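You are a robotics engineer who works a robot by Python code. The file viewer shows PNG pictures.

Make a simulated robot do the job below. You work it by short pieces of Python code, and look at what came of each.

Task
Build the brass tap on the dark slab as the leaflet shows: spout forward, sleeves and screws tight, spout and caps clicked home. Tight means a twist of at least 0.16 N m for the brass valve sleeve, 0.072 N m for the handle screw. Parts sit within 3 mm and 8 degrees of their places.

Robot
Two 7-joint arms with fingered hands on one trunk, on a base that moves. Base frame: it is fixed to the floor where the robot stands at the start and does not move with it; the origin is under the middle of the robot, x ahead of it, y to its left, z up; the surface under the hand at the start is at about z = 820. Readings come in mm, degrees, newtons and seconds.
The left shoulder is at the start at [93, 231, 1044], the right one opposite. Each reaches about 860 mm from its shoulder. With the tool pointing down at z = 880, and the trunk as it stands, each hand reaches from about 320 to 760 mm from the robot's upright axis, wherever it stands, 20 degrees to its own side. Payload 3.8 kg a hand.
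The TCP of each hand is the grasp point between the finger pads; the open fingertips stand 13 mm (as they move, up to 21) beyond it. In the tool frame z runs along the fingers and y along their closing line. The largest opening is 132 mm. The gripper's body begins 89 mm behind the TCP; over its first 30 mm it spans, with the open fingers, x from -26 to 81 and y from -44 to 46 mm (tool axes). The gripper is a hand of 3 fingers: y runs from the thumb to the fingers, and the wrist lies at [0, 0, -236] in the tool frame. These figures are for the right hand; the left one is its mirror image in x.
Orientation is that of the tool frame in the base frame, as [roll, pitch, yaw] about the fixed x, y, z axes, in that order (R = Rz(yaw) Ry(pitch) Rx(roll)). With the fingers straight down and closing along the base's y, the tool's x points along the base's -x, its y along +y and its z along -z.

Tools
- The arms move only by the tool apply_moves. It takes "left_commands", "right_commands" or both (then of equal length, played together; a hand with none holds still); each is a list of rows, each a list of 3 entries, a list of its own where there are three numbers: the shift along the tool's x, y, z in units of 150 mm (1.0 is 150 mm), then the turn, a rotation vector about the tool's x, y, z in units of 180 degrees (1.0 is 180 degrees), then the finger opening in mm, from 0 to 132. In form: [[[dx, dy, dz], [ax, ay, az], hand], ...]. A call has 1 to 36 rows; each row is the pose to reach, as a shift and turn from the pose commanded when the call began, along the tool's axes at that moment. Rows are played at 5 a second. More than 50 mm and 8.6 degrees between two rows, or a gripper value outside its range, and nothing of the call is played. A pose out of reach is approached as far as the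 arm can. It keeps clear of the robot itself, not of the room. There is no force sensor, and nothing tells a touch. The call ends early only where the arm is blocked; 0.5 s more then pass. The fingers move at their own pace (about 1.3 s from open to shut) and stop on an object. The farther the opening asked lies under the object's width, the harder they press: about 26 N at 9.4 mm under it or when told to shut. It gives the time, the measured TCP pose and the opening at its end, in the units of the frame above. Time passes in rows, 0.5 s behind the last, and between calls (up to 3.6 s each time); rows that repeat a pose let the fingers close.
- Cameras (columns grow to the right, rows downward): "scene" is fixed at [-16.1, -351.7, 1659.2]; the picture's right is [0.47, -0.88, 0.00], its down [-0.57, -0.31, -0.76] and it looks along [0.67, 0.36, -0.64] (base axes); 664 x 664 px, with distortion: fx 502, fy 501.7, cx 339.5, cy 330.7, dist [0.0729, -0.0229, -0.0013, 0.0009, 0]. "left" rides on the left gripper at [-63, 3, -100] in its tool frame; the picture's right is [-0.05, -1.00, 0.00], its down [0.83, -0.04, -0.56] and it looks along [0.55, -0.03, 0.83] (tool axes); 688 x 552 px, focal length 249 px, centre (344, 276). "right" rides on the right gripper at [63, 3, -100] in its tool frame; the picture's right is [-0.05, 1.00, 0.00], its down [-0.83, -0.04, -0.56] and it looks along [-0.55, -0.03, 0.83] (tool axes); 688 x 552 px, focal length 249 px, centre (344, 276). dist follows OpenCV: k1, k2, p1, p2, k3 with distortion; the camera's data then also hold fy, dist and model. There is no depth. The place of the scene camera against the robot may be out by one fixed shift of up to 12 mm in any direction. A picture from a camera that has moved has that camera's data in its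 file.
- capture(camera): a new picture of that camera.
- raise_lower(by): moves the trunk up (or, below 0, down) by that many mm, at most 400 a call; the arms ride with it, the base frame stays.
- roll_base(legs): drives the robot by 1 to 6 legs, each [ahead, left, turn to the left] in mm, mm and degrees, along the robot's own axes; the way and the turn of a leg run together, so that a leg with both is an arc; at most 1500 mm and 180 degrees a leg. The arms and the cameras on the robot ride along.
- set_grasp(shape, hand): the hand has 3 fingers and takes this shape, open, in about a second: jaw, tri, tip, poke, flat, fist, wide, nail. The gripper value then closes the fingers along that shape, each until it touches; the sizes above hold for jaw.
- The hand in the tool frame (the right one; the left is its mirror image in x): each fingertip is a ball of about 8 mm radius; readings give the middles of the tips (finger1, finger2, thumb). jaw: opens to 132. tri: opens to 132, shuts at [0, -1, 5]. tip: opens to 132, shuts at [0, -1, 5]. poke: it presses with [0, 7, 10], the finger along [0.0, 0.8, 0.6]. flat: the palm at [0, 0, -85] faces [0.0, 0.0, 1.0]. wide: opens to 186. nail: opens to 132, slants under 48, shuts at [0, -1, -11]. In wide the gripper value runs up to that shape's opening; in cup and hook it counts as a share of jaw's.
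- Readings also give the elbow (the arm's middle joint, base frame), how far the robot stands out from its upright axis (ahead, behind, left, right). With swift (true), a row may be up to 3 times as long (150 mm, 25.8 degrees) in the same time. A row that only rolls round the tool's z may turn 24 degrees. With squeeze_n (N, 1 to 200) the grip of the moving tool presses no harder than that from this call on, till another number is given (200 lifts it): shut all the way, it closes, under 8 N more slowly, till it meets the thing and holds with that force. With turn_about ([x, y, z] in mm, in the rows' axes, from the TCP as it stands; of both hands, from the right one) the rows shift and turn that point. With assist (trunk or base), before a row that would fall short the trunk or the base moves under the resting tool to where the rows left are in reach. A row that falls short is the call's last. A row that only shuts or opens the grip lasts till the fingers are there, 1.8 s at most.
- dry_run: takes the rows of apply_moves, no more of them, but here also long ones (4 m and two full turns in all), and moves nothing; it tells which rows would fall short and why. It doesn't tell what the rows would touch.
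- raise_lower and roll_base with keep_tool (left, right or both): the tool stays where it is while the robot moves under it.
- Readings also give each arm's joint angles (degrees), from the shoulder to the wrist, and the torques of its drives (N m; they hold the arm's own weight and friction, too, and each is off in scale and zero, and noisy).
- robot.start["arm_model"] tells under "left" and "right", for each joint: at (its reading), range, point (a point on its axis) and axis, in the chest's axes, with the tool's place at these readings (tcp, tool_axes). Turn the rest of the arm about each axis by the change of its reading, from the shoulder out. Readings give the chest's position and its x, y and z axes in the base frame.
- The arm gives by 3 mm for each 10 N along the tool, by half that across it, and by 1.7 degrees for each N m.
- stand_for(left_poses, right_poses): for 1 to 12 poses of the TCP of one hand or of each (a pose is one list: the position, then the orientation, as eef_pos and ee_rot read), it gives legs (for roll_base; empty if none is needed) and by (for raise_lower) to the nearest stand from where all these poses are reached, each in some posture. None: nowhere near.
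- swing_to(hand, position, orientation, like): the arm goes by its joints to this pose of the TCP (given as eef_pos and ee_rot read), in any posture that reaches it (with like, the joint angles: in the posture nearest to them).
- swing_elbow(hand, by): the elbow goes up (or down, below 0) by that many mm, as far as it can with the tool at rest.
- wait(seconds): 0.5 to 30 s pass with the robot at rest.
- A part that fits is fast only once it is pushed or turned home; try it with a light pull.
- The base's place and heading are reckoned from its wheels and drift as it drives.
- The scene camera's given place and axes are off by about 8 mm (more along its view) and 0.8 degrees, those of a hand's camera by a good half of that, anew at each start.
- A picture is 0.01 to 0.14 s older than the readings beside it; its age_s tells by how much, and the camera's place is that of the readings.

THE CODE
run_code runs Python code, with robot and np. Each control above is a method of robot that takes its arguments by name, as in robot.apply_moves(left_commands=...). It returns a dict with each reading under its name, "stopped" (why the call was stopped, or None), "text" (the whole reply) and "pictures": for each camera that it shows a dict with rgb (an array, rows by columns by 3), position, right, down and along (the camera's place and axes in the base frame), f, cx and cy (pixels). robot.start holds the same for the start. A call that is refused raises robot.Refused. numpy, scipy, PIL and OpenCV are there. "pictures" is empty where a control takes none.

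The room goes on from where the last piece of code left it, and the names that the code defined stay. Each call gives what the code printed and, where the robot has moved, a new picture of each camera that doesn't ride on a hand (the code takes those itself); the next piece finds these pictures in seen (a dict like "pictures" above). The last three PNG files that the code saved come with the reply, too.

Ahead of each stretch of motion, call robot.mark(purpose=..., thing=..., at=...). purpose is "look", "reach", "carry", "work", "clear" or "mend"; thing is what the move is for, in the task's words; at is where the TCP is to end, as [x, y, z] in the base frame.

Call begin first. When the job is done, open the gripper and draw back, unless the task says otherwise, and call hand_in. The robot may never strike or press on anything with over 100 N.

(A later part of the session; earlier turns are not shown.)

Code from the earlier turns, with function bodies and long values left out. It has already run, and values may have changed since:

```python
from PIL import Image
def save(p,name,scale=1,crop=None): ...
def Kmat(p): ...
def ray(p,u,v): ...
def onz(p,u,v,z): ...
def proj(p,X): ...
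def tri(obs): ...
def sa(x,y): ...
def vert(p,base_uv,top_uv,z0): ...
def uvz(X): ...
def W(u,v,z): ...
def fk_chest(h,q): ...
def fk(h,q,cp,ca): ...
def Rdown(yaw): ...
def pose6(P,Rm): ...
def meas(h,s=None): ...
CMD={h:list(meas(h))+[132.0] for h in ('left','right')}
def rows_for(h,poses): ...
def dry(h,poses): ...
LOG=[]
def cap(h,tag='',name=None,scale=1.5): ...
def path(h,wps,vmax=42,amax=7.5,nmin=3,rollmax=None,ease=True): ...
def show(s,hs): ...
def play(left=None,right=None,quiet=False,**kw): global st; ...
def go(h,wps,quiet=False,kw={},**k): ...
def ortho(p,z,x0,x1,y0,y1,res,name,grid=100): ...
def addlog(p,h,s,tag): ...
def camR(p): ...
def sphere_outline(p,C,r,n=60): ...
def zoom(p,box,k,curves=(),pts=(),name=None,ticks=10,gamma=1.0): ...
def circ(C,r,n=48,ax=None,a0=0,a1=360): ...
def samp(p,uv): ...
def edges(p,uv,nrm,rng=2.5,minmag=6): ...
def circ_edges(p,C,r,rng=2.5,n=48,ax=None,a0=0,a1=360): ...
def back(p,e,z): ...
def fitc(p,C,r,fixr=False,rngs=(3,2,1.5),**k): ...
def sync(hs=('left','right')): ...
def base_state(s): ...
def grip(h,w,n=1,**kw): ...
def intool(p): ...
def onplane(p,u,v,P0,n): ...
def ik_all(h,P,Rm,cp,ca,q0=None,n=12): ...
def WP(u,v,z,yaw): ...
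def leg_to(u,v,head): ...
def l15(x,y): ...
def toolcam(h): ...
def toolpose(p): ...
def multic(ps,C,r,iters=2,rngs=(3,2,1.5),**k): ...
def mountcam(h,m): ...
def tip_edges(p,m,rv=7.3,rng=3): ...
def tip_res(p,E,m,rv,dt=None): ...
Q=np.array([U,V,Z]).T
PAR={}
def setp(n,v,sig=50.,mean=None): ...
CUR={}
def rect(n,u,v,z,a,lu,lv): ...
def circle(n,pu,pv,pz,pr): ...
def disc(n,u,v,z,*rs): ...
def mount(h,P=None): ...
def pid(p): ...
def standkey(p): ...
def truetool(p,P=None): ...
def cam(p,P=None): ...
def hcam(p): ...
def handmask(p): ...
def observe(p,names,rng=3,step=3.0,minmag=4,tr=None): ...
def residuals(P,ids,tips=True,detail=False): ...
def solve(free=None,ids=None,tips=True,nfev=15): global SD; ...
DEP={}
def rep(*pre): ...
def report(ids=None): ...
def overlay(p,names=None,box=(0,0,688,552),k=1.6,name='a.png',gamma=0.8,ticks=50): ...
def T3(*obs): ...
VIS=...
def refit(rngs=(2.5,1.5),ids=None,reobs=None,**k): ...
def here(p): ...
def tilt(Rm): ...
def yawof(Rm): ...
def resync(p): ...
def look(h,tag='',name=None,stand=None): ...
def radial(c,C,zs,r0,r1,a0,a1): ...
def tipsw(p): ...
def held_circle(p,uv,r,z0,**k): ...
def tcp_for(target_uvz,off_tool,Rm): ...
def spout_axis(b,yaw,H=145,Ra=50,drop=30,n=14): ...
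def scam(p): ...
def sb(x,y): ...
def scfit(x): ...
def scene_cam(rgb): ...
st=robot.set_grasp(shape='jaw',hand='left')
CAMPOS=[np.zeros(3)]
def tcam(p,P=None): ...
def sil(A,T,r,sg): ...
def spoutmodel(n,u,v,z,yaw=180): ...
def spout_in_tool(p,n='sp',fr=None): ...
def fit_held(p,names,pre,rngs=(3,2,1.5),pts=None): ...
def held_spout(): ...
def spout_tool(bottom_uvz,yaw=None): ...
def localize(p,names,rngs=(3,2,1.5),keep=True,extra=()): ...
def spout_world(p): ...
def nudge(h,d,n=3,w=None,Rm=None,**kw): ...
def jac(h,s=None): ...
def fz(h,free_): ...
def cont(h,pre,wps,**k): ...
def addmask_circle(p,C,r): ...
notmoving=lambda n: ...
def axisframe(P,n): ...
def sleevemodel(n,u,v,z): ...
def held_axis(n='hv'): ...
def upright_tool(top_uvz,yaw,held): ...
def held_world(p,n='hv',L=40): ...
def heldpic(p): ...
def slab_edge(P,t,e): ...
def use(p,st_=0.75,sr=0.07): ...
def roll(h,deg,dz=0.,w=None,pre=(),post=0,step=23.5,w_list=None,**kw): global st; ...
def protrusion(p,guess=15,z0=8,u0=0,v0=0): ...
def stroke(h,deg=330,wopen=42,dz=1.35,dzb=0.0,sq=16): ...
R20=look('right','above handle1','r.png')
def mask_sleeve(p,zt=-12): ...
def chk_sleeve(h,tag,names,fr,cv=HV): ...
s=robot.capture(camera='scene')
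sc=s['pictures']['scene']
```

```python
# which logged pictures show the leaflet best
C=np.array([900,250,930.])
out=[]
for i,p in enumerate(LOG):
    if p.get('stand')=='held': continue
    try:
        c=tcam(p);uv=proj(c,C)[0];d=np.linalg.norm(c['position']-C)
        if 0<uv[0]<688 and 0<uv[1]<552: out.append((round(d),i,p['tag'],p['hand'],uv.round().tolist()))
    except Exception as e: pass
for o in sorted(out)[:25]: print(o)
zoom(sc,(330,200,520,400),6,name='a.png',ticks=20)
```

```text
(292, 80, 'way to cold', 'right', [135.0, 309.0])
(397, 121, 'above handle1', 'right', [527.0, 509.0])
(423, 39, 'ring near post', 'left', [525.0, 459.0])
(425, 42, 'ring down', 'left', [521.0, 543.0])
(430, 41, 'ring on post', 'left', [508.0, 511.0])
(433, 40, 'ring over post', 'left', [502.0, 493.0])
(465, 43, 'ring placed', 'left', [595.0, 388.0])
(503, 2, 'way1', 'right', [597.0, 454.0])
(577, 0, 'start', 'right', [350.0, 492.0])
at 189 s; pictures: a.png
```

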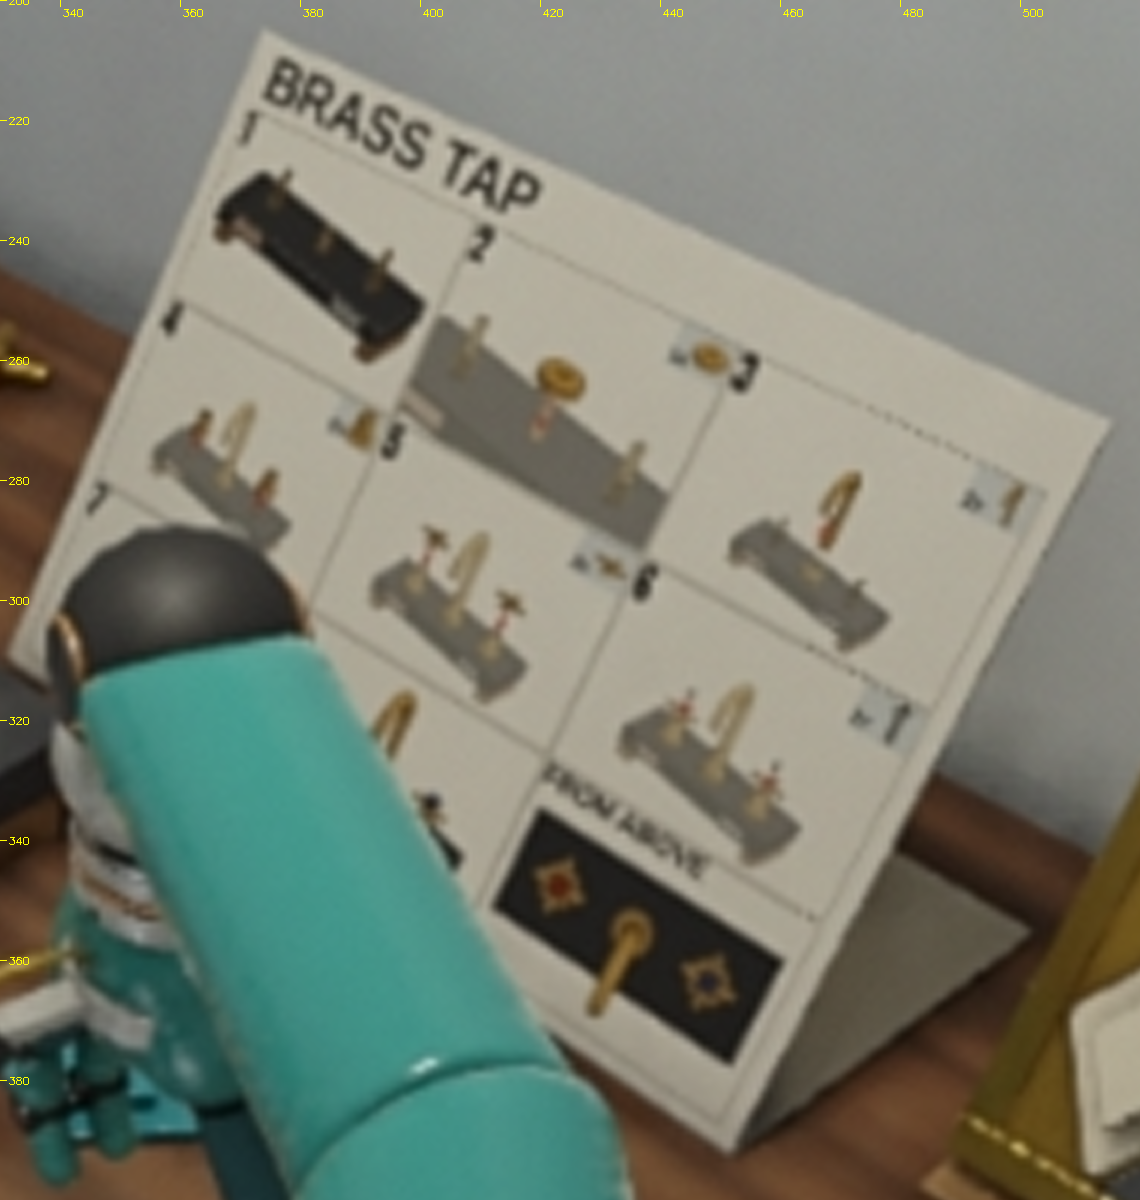

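```python
p=LOG[80]
im=Image.fromarray(np.asarray(p['rgb']).astype(np.uint8)).resize((1376,1104),Image.LANCZOS);im.save('a.png')
out=[]
for nm,C in (('drv',np.array([520,343,920.])),('scr',np.array([575,770,840.]))):
  out=[]
  for i,p in enumerate(LOG):
    if p.get('stand')=='held': continue
    try:
        c=tcam(p);uv=proj(c,C)[0];d=np.linalg.norm(c['position']-C)
        if 0<uv[0]<688 and 0<uv[1]<552: out.append((round(d),i,p['tag'],p['hand'],uv.round().tolist()))
    except Exception as e: pass
  print(nm)
  for o in sorted(out)[:12]: print(o)
```

```text
drv
(179, 29, 'ring lifted 3', 'left', [447.0, 531.0])
(179, 30, 'open over ring', 'left', [447.0, 531.0])
(181, 25, 'nail 62', 'left', [436.0, 519.0])
(181, 26, 'nail 62', 'left', [436.0, 519.0])
(182, 34, 'nail 58', 'left', [439.0, 526.0])
(184, 23, 'ring lifted 2', 'left', [446.0, 485.0])
(184, 24, 'nail open', 'left', [446.0, 485.0])
(193, 19, 'ring lifted', 'left', [455.0, 466.0])
(203, 16, 'above ring', 'left', [440.0, 456.0])
(247, 80, 'way to cold', 'right', [642.0, 73.0])
(256, 82, 'near cold', 'right', [667.0, 131.0])
(270, 93, 'sleeve at thread?', 'right', [688.0, 356.0])
scr
(161, 117, 'around sleeve1', 'left', [589.0, 175.0])
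(190, 81, 'above sleeve1', 'left', [541.0, 165.0])
(190, 114, 'above sleeve1', 'left', [539.0, 165.0])
(221, 79, 'near sleeve1', 'left', [485.0, 113.0])
(249, 128, 'on thread', 'left', [599.0, 161.0])
(255, 46, 'spout gripped', 'left', [440.0, 199.0])
(256, 45, 'around spout', 'left', [439.0, 199.0])
(257, 126, 'sleeve lower', 'left', [589.0, 155.0])
(266, 134, 'after stroke 3', 'left', [541.0, 277.0])
(268, 132, 'after stroke 2', 'left', [539.0, 275.0])
(269, 130, 'after stroke 1', 'left', [537.0, 274.0])
(275, 120, 'near hot', 'left', [445.0, 84.0])
at 189 s; pictures: a.png
```

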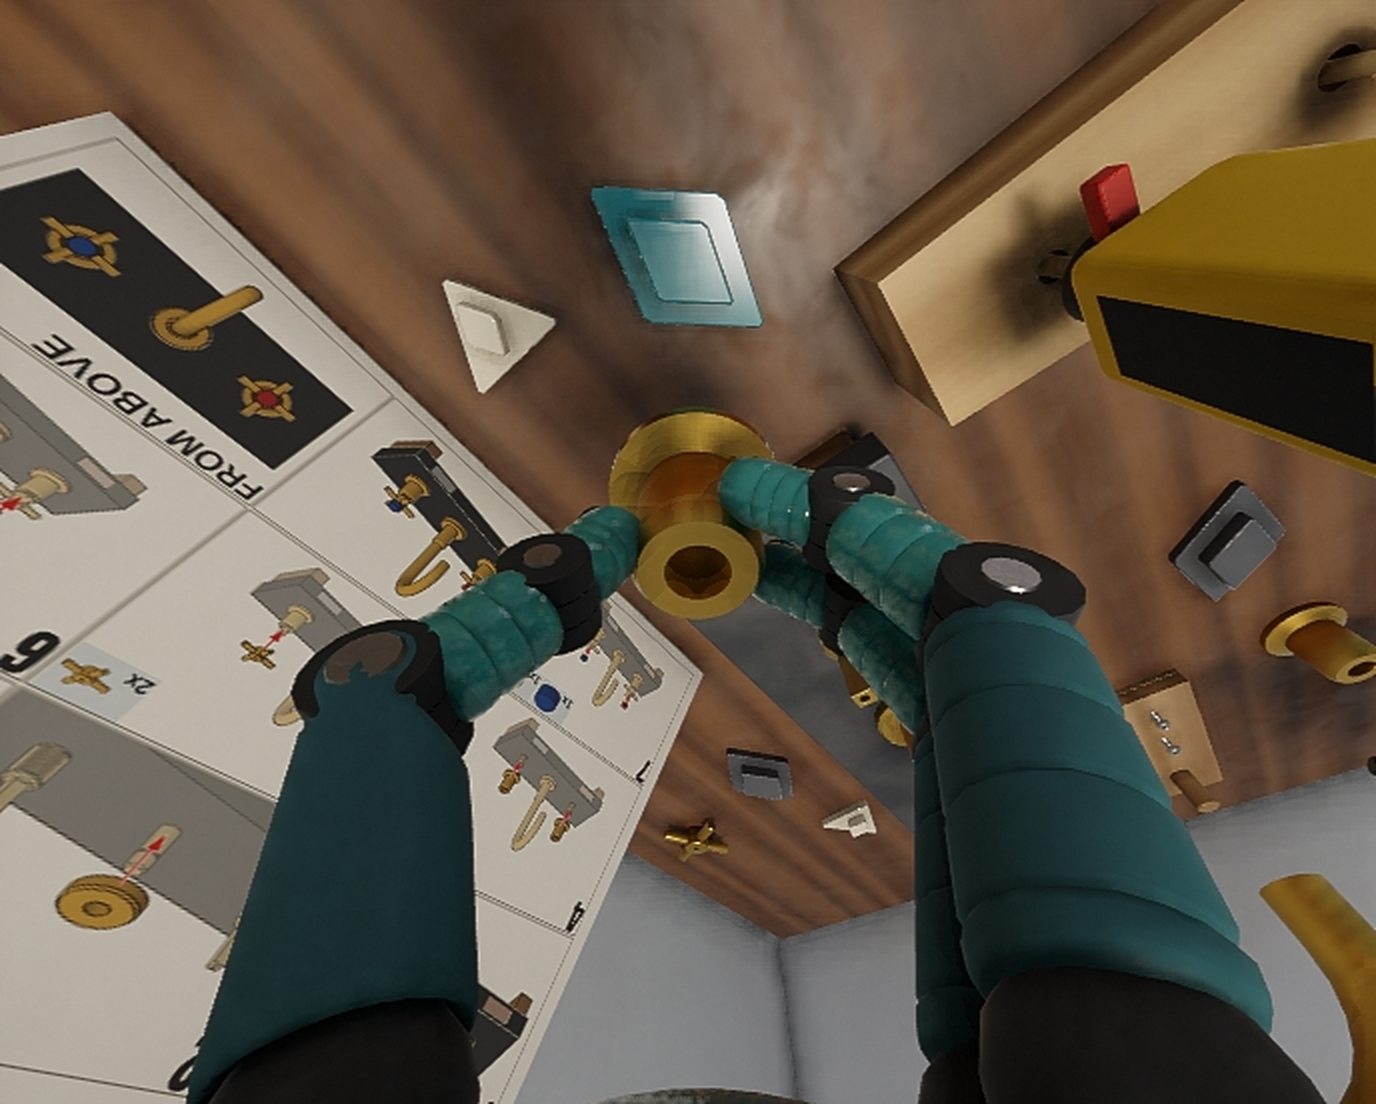

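```python
zoom(LOG[117],(540,110,688,250),8,name='a.png',ticks=10,gamma=0.8)
zoom(LOG[16],(330,330,600,552),4.5,name='b.png',ticks=20,gamma=0.8)
zoom(LOG[36],(230,200,460,380),5,name='c.png',ticks=20,gamma=0.8)
```

```text
at 189 s; pictures: a.png, b.png, c.png
```

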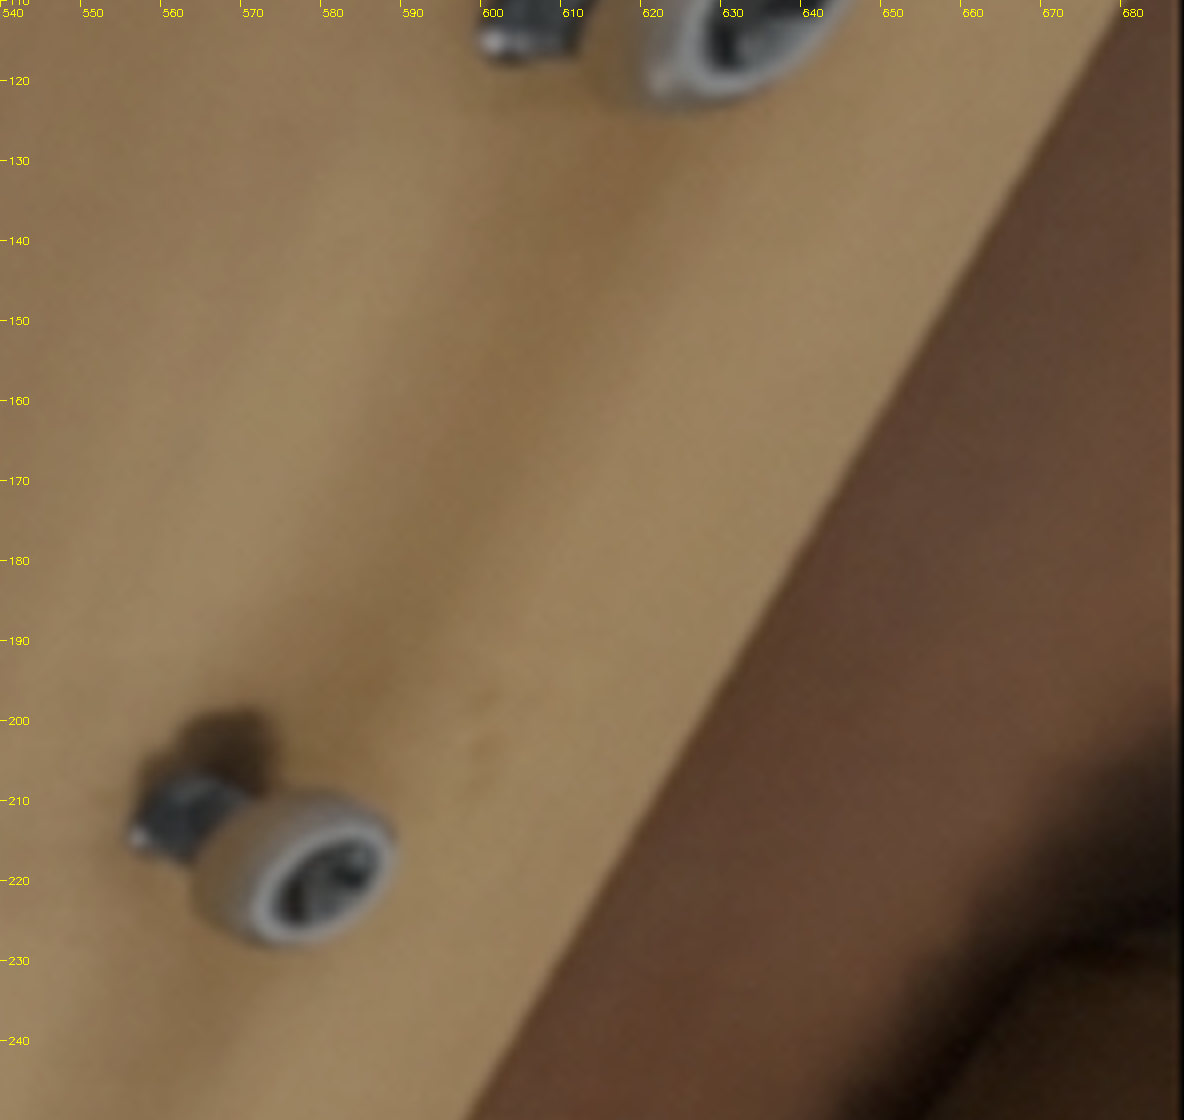

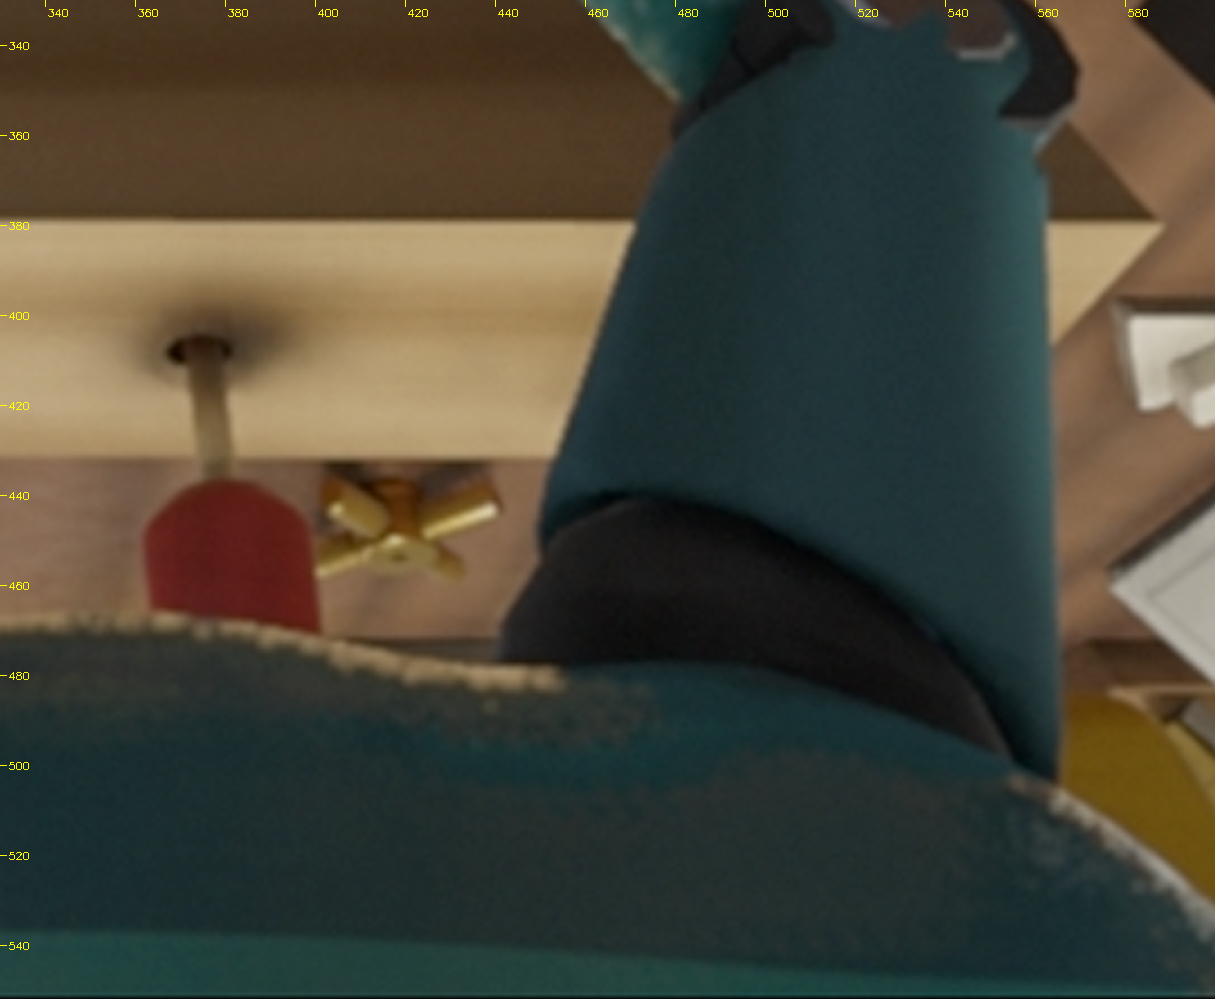

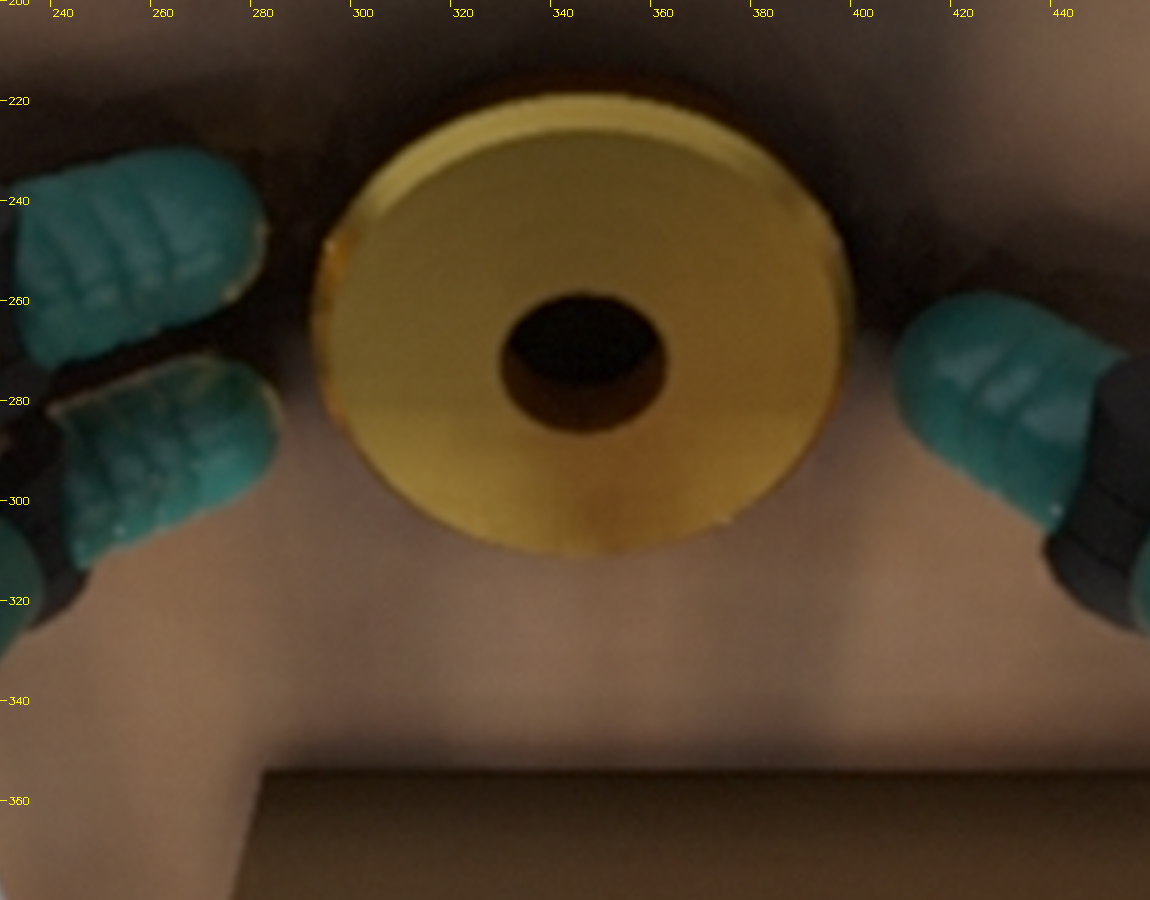

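```python
for k,x,s_ in (('hg_r',11,3),('hg_rh',2.6,1),('hg_rs',4.5,1.5),('hg_d',5.5,3),('hg_L',35,3),('hg_H',20,3)): setp(k,x,s_)
def handlemodel(n,u,v,z,a,st_=20):
    for k,x,s_ in zip(('u','v','z','a','tu','tv'),(u,v,z,a,0,0),(20,20,20,20,st_,st_)): setp(n+'_'+k,x,s_)
    def cc(P,t,r,dz,arc=None):
        b,Rm=axisframe(P,n)
        if arc: d=Rm.T@(CAMPOS[0]-b);a=np.arctan2(d[1],d[0])+(t-0.5)*np.radians(arc)
        else: a=2*np.pi*t
        return b+np.c_[r*np.cos(a),r*np.sin(a),0*a+dz]@Rm.T
    CUR[n+'.h']=lambda P,t: cc(P,t,P['hg_rh'],0)
    CUR[n+'.t']=lambda P,t: cc(P,t,P['hg_r'],0)
    def sp(P,t,k,sg):
        b,Rm=axisframe(P,n);d=Rm@np.array([np.cos(k*np.pi/2),np.sin(k*np.pi/2),0])
        A=b-Rm[:,2]*P['hg_d']+np.outer(15+(P['hg_L']-17)*t,d)
        return sil(A,np.tile(d,(len(t),1)),P['hg_rs'],sg)
    def en(P,t,k):
        b,Rm=axisframe(P,n);d=Rm@np.array([np.cos(k*np.pi/2),np.sin(k*np.pi/2),0])
        c=b-Rm[:,2]*P['hg_d']+P['hg_L']*d;w=CAMPOS[0]-c;sgn=1 if w@d<0 else -1;w=w-(w@d)*d;w/=np.linalg.norm(w);e=np.cross(d,w)
        a=(t-0.5)*2.2
        return c+P['hg_rs']*(np.outer(np.cos(a),w*sgn)+np.outer(np.sin(a),e))
    for k in range(4):
        CUR[f'{n}.s{k}a']=lambda P,t,k=k: sp(P,t,k,1)
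        CUR[f'{n}.s{k}b']=lambda P,t,k=k: sp(P,t,k,-1)
        CUR[f'{n}.e{k}']=lambda P,t,k=k: en(P,t,k)
    DEP[n]=('hg',)
    return [n+'.h',n+'.t']+[f'{n}.s{k}{s}' for k in range(4) for s in 'ab']+[f'{n}.e{k}' for k in range(4)]
c=tcam(R20)
E=[onz(c,*uv,835) for uv in [(283,157),(359,141),(370,217),(303,229)]];C=onz(c,328.3,191,840)
print(C,[ (np.round(np.degrees(np.arctan2(*(e-C)[1::-1])),1),np.round(np.linalg.norm((e-C)[:2]),1)) for e in E])
a0=np.mean([np.degrees(np.arctan2(*(e-C)[1::-1]))%90 for e in E])
H1=handlemodel('ha',C[0],C[1],840,a0,0.05)
overlay(R20,H1,(260,120,400,250),8,'a.png',ticks=10)
overlay(LOG[16],H1,(385,420,455,470),14,'b.png',ticks=10)
```

```text
[565.76 126.7  840.  ] [(-138.6, 35.4), (132.2, 35.7), (42.6, 36.0), (-48.3, 35.8)]
at 189 s; pictures: a.png, b.png
```

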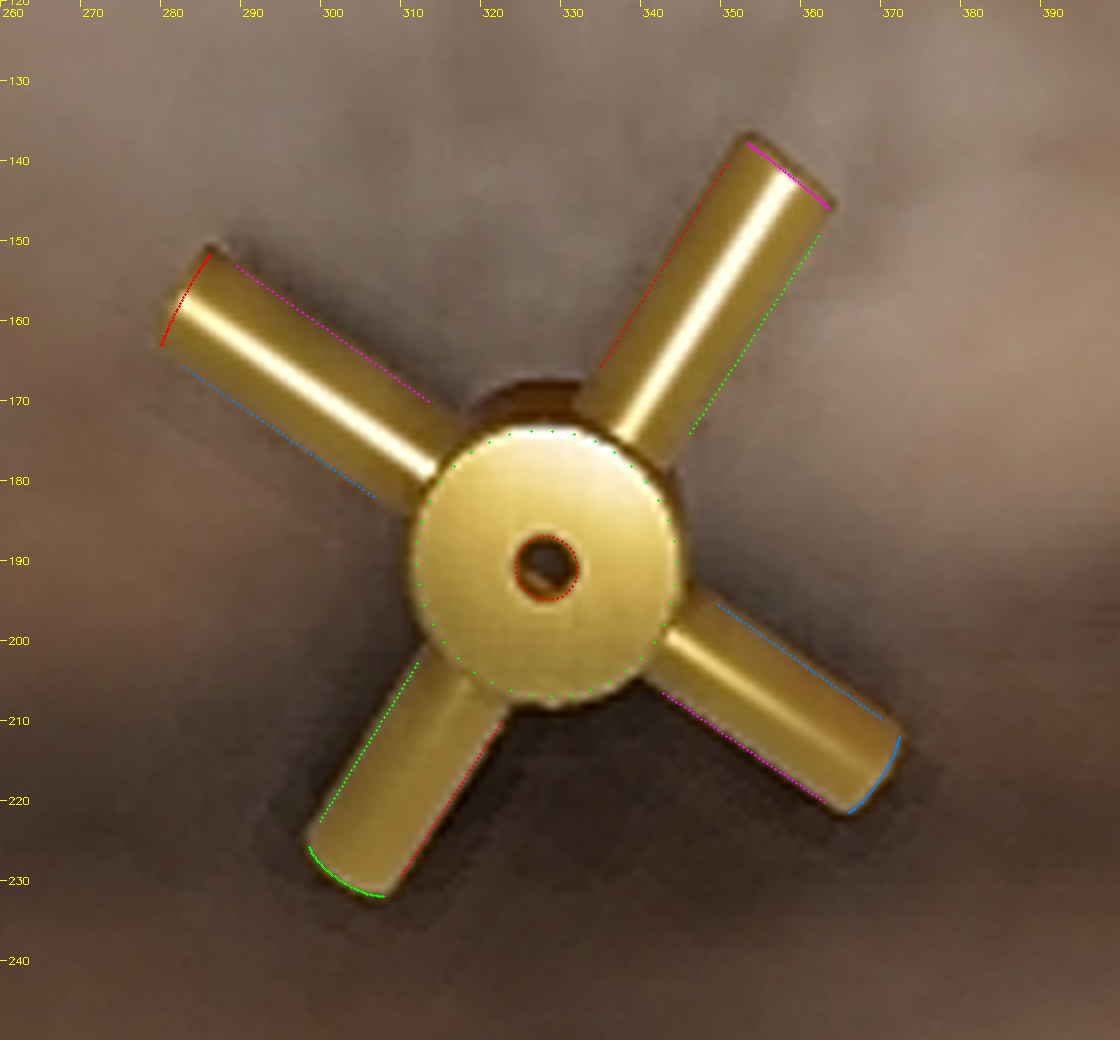

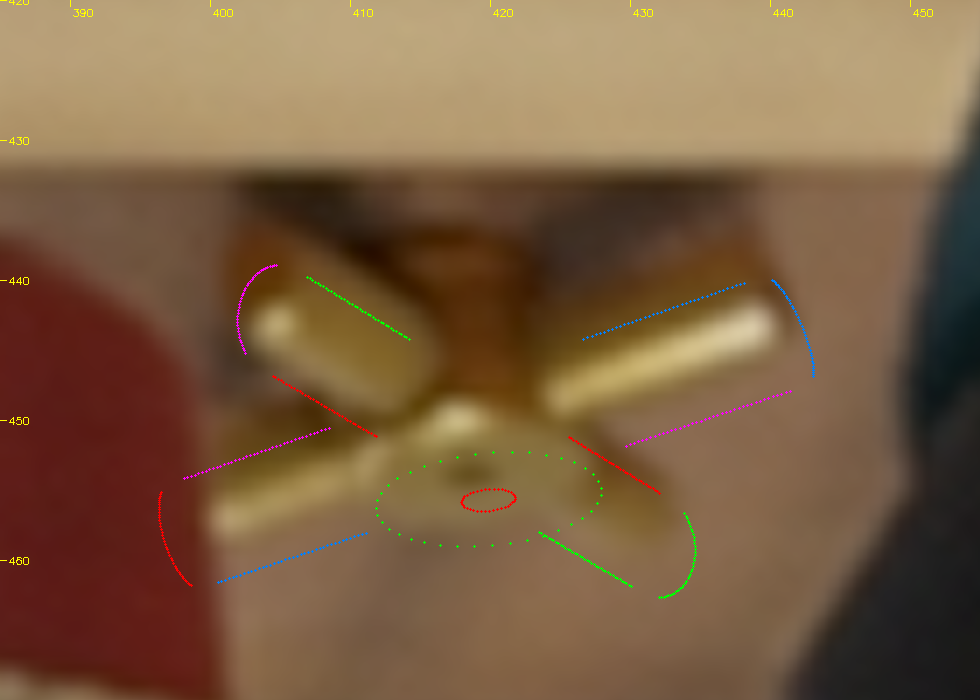

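```python
use(R20);use(LOG[16])
i20=pid(R20)
sp_=[n for n in H1 if '.s' in n]
def hfit(pairs,free,rngs=(3,2,1.5)):
    ids=[pid(p) for p,_ in pairs]
    for rng in rngs:
        for p,nm in pairs: observe(p,nm,rng)
        o=solve(free=free,ids=ids,tips=False)
    print(o);report(ids)
print(VIS.get(16),VIS.get(i20))
hfit([(R20,H1)],lambda n:n.startswith(('ha_u','ha_v','ha_a','hg_')))
rep('ha','hg')
overlay(R20,H1,(260,120,400,250),8,'a.png',ticks=10)
# other views
for i,p in enumerate(LOG):
    if p.get('stand')=='held': continue
    c=tcam(p);uv=proj(c,[566,127,835])[0];d=np.linalg.norm(c['position']-[566,127,835])
    if 0<uv[0]<688 and 0<uv[1]<540 and not handmask(p)[int(uv[1]),int(uv[0])]: print(i,p['tag'],p['hand'],p.get('stand'),round(d),uv.round())
```

```text
['slab.F', 'slab.R', 'block.F', 'block.B', 'block.L', 'block.R', 'ring.0', 'edge.0'] None
(87.9, 243, 0)
121:ha.h 0.03/0.13(16); 121:ha.t -0.02/0.17(35); 121:ha.s0a -0.01/0.03(16); 121:ha.s0b 0.12/0.12(16); 121:ha.s1a -0.03/0.10(16); 121:ha.s1b -0.05/0.09(16); 121:ha.s2a 0.14/0.14(16); 121:ha.s2b -0.35/0.35(16); 121:ha.s3a -0.18/0.18(16); 121:ha.s3b 0.29/0.29(16); 121:ha.e0 -0.05/0.09(16); 121:ha.e1 -0.68/0.96(16); 121:ha.e2 0.23/0.35(16); 121:ha.e3 0.06/0.06(16)
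ha {'_u': '565.80±0.07', '_v': '126.52±0.04', '_z': '840.00±0.00', '_a': '42.14±0.07', '_tu': '0.00±0.00', '_tv': '0.00±0.00'}
hg {'_r': '11.40±0.08', '_rh': '2.70±0.08', '_rs': '4.71±0.03', '_d': '7.19±0.34', '_L': '35.63±0.09', '_H': '20.00±3.00'}
0 start right S0 321 [333. 299.]
2 way1 right S0 303 [563. 156.]
12 raised left S1 606 [634. 101.]
13 standA left SA 725 [683. 174.]
16 above ring left SA 439 [419. 451.]
19 ring lifted left SA 428 [426. 456.]
23 ring lifted 2 left SA 420 [422. 465.]
39 ring near post left SA 529 [276. 425.]
40 ring over post left SA 554 [259. 450.]
41 ring on post left SA 550 [256. 461.]
43 ring placed left SA 614 [375. 416.]
52 spout near post left SA 608 [620. 277.]
54 spout over post left SA 578 [612. 281.]
56 spout over post 2 left SA 578 [616. 282.]
58 spout entering left SA 570 [624. 289.]
60 spout pressed left SA 563 [629. 296.]
62 spout pull test left SA 562 [630. 294.]
64 spout pull test 2 left SA 567 [626. 291.]
66 spout clear left SA 577 [615. 283.]
68 spout down again left SA 563 [630. 294.]
70 spout pressed again left SA 561 [630. 296.]
72 spout pull test 3 left SA 564 [629. 294.]
74 spout pull test 3b left SA 564 [630. 293.]
76 spout last press left SA 560 [630. 297.]
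112 twist right SA 425 [648. 355.]
119 cold sleeve done right SA 423 [678. 203.]
121 above handle1 right SA 184 [329. 189.]
at 189 s; pictures: a.png
```

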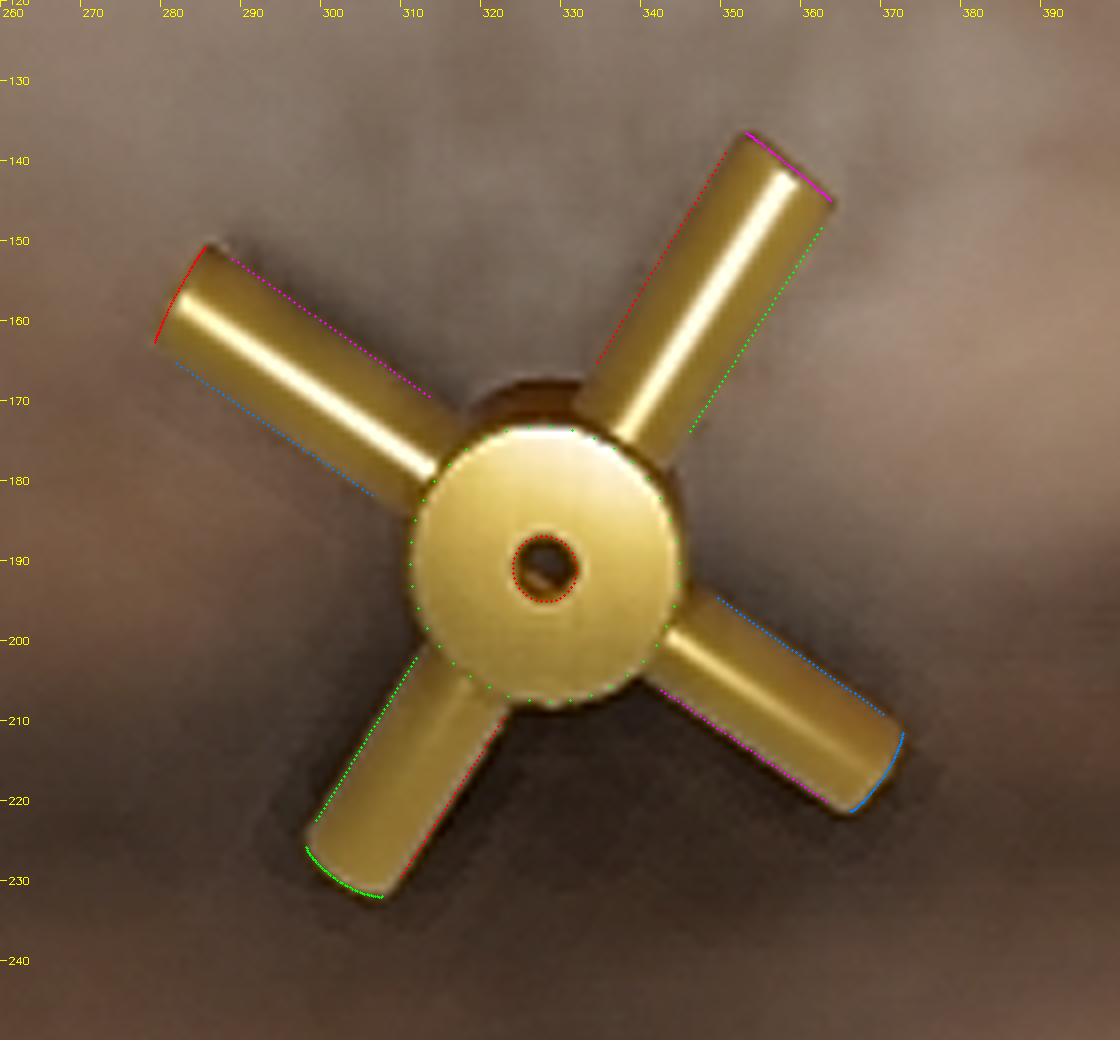

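```python
print(dry('left',[(W(715,668,1000),CMD['left'][1],44),(W(900,680,1000),Rdown(161),60),(W(996,680,900),Rdown(161),60),(W(996,680,836),Rdown(161),60)]))
def sf(l=None,r=None):
    kw={}
    if l: kw['left_poses']=l
    if r: kw['right_poses']=r
    try: o=robot.stand_for(**kw);print(o['text'].replace('\n',' '))
    except Exception as e: print('ERR',e)
sf([WP(996,680,836,161)])
sf([WP(996,680,836,161)],[WP(714,448,945,206)])
sf([WP(996,680,836,161),WP(475,342,985,161),WP(575,790,1020,161),WP(714,448,1140,161)],[WP(714,448,945,206),WP(780,45,836,161),WP(714,448,945,206),WP(780,45,836,161)])
sf([WP(950,680,836,161)])
sf([WP(900,680,836,161)])
T,Rt,pts,axs=fk('left',st['left_joint angles'],np.array(st['chest position']),st['chest axes']);print(np.round(pts@Q))
T,Rt,pts,axs=fk('right',st['right_joint angles'],np.array(st['chest position']),st['chest axes']);print(np.round(pts@Q))
print(robot.start['text'][:1500])
```

```text
left hand would fall short: row 2, 3, 4 (row 2: the arm is stretched; short by 55.0 mm and 8.0 degrees; no clear posture reaches the last pose from here; it does with the base 200.0 mm ahead and 0.0 to the left; with assist the robot looks for a place from which the rows are in reach)
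left fingertips at the last pose, as now bent (base frame): [[1180.0, 331.0, 832.0], [1158.0, 339.0, 833.0], [1156.0, 299.0, 834.0]]
legs: [[75.0, 225.0, 0.0], [0.0, 0.0, -60.0]] by: 0.0
legs: [[75.0, 225.0, 0.0], [0.0, 0.0, -30.0]] by: 0.0
legs: None by: None
legs: [[75.0, 150.0, 0.0], [0.0, 0.0, -60.0]] by: 0.0
legs: [[75.0, 75.0, 0.0], [0.0, 0.0, -30.0]] by: 0.0
[[ 205.  542. 1117.]
 [ 233.  603. 1133.]
 [ 295.  675. 1148.]
 [ 463.  826. 1179.]
 [ 556.  791. 1171.]
 [ 715.  669. 1145.]
 [ 716.  669. 1090.]]
[[ 199.  194. 1117.]
 [ 223.  130. 1127.]
 [ 277.   50. 1129.]
 [ 427. -121. 1137.]
 [ 496.  -49. 1142.]
 [ 586.  132. 1151.]
 [ 586.  132. 1096.]]
t: 0.0
left_eef_pos: [402.3, 333.3, 1078.5]
left_ee_rot: [180.0, -0.1, 180.0]
left_width: 132.2
left_shape: jaw
left_fingertips: [[-12.2, 74.4, 5.3], [11.7, 73.8, 5.0], [0.2, -75.3, 4.3]]
left_joint angles: [161.2, 97.4, -91.6, 105.2, -57.8, 115.2, -43.7]
left_joint torques: [5.81, -4.59, 4.55, -2.41, 0.0, 0.01, 0.05]
left_elbow: [205.8, 506.6, 1172.3]
right_eef_pos: [438.1, -42.5, 987.2]
right_ee_rot: [180.0, 0.0, 179.9]
right_width: 132.1
right_shape: jaw
right_fingertips: [[12.3, 73.9, 4.9], [-11.6, 73.5, 4.7], [-0.7, -75.0, 4.2]]
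right_joint angles: [124.7, 46.6, -51.6, 102.7, 106.2, -113.4, -0.7]
right_joint torques: [14.29, 2.94, 5.24, -1.14, 0.04, -0.07, 0.11]
right_elbow: [406.9, -310.9, 1097.5]
trunk travel left (down, up): [-325.0, 157.0]
robot x, y, heading: [0.8, -1.4, 0.1]
stands out: [494.0, 283.0, 578.0, 378.0]
chest position: [52.0, 0.2, 1026.0]
chest axes: [[0.8578, 0.0, -0.514], [0.0, 1.0, 0.0], [0.514, 0.0, 0.8578]]
at 189 s; pictures: scene
```

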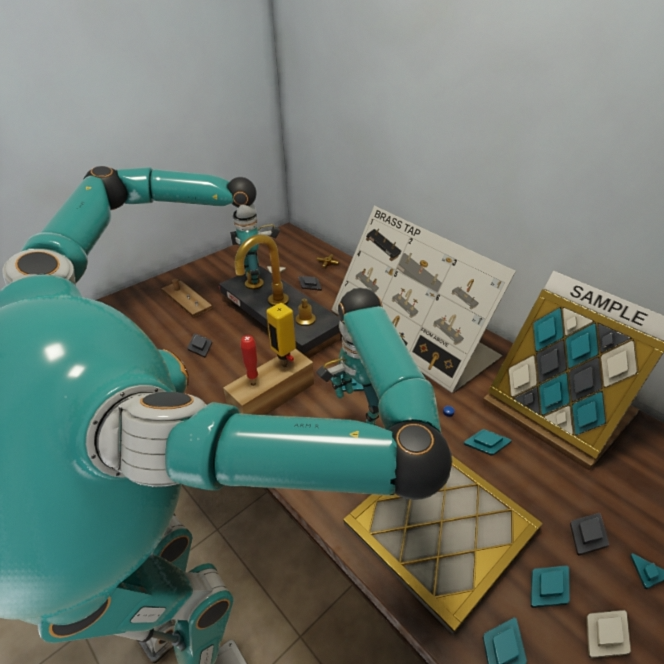

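```python
yawH=PAR['ha_a']+45+71
Rh=Rdown(yawH);Ch=np.array([PAR['ha_u'],PAR['ha_v'],0])
tg=tcp_for([Ch[0],Ch[1],855],[0,-5.2,0],Rh)
print(yawH,uvz(tg))
PL_,RL_,_=CMD['left']
lp=cont('left',[(PL_,RL_,44)],[(PL_+[0,0,55],RL_,46),(W(730,690,1005),Rdown(150),58)],vmax=25)
rp=path('right',[(tg,Rh,56)],vmax=14)
print(len(lp),len(rp))
robot.mark(purpose='reach',thing='cross handle (right hand); left hand lets go of the hot sleeve',at=[float(x) for x in tg])
play(left=lp,right=rp)
R21=look('right','over handle1','a.png');L30=look('left','hot sleeve done','b.png')
```

```text
158.13624306476981 [566.06 131.71 855.  ]
6 5
left t 190.9 pos [ 913.5  415.7 1006.8] rot [180.0, 0.1, 150.1] w 57.0 err [-1.37  0.96  1.8 ] rerr [-0.05, -0.09, 0.1] q [111.6, 74.4, -78.9, 79.4, -77.1, 94.5, -69.7] elbow [700.6, 626.1, 1210.2]
right t 190.9 pos [578.2 -62.5 854.7] rot [179.8, -0.4, 158.4] w 56.1 err [ 0.1  -2.74 -0.3 ] rerr [0.33, 0.3, 0.26] q [79.6, 75.3, -59.9, 122.9, 85.9, -86.6, -22.4] elbow [353.6, -256.7, 1110.4]
over handle1 # 138 tool uvz [567.14 129.32 855.01] err uvz [ 1.08 -2.39  0.01] tilt [ 0.44 -0.14] yaw 158.38 w 56.1
hot sleeve done # 139 tool uvz [ 728.14  690.77 1004.71] err uvz [-1.86  0.77 -0.29] tilt [-0.15  0.18] yaw 150.15 w 57.0
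at 191 s; pictures: scene, a.png, b.png
```

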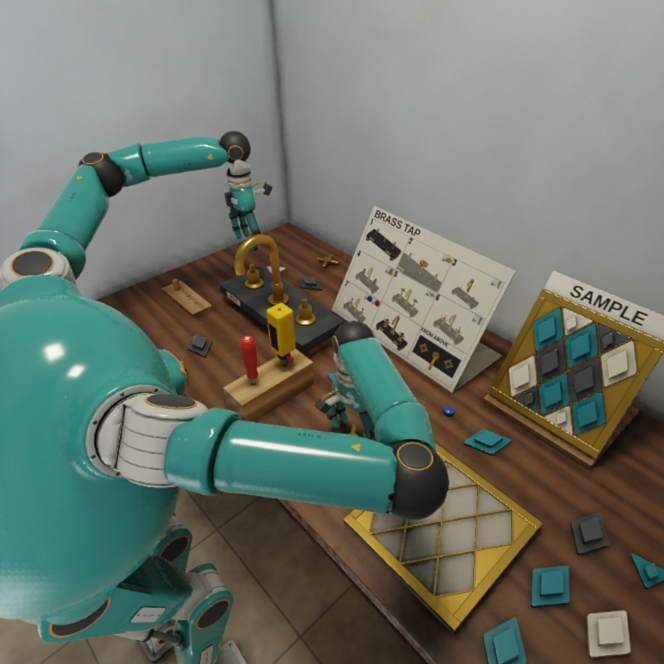

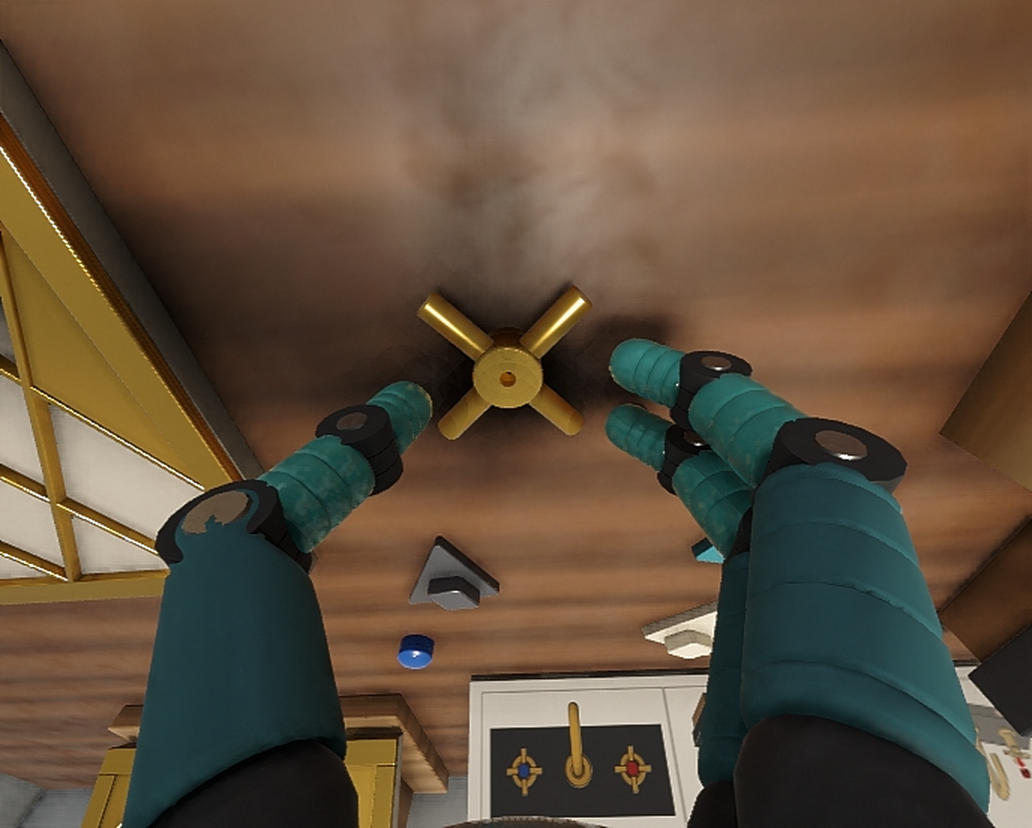

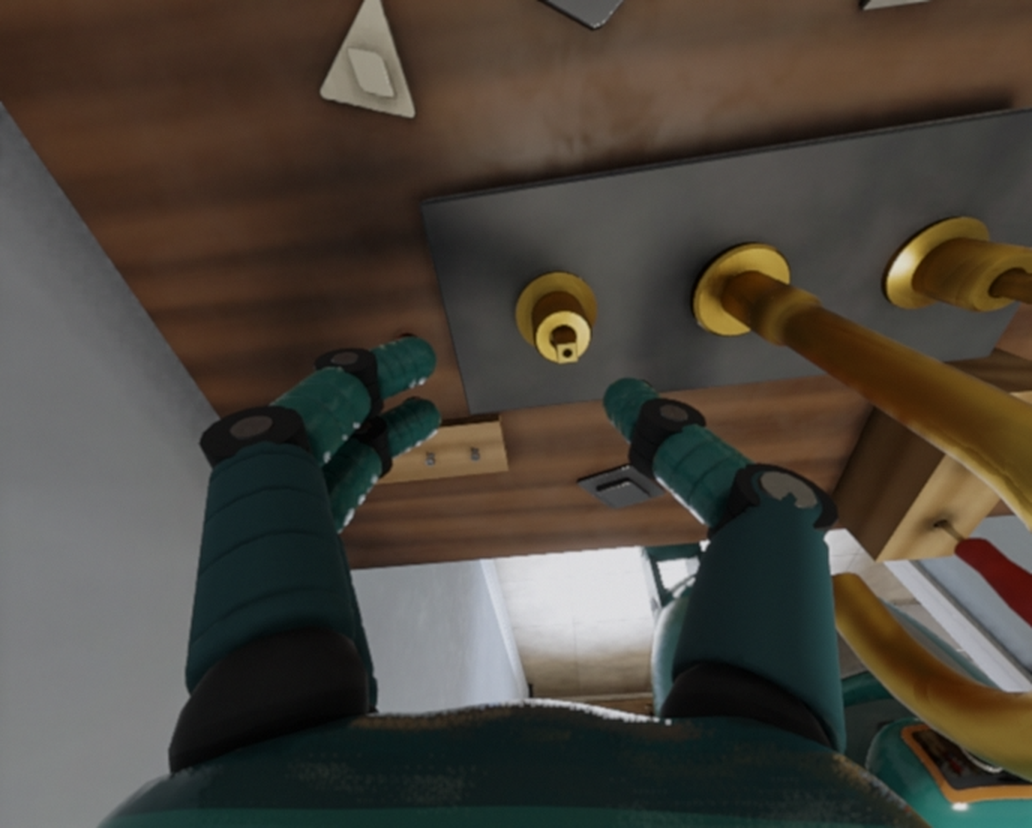

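```python
use(R21)
overlay(R21,H1,(270,180,410,305),8,'a.png',ticks=10)
zoom(R21,(305,210,375,285),14,name='b.png',gamma=1.0)
```

```text
at 191 s; pictures: a.png, b.png
```

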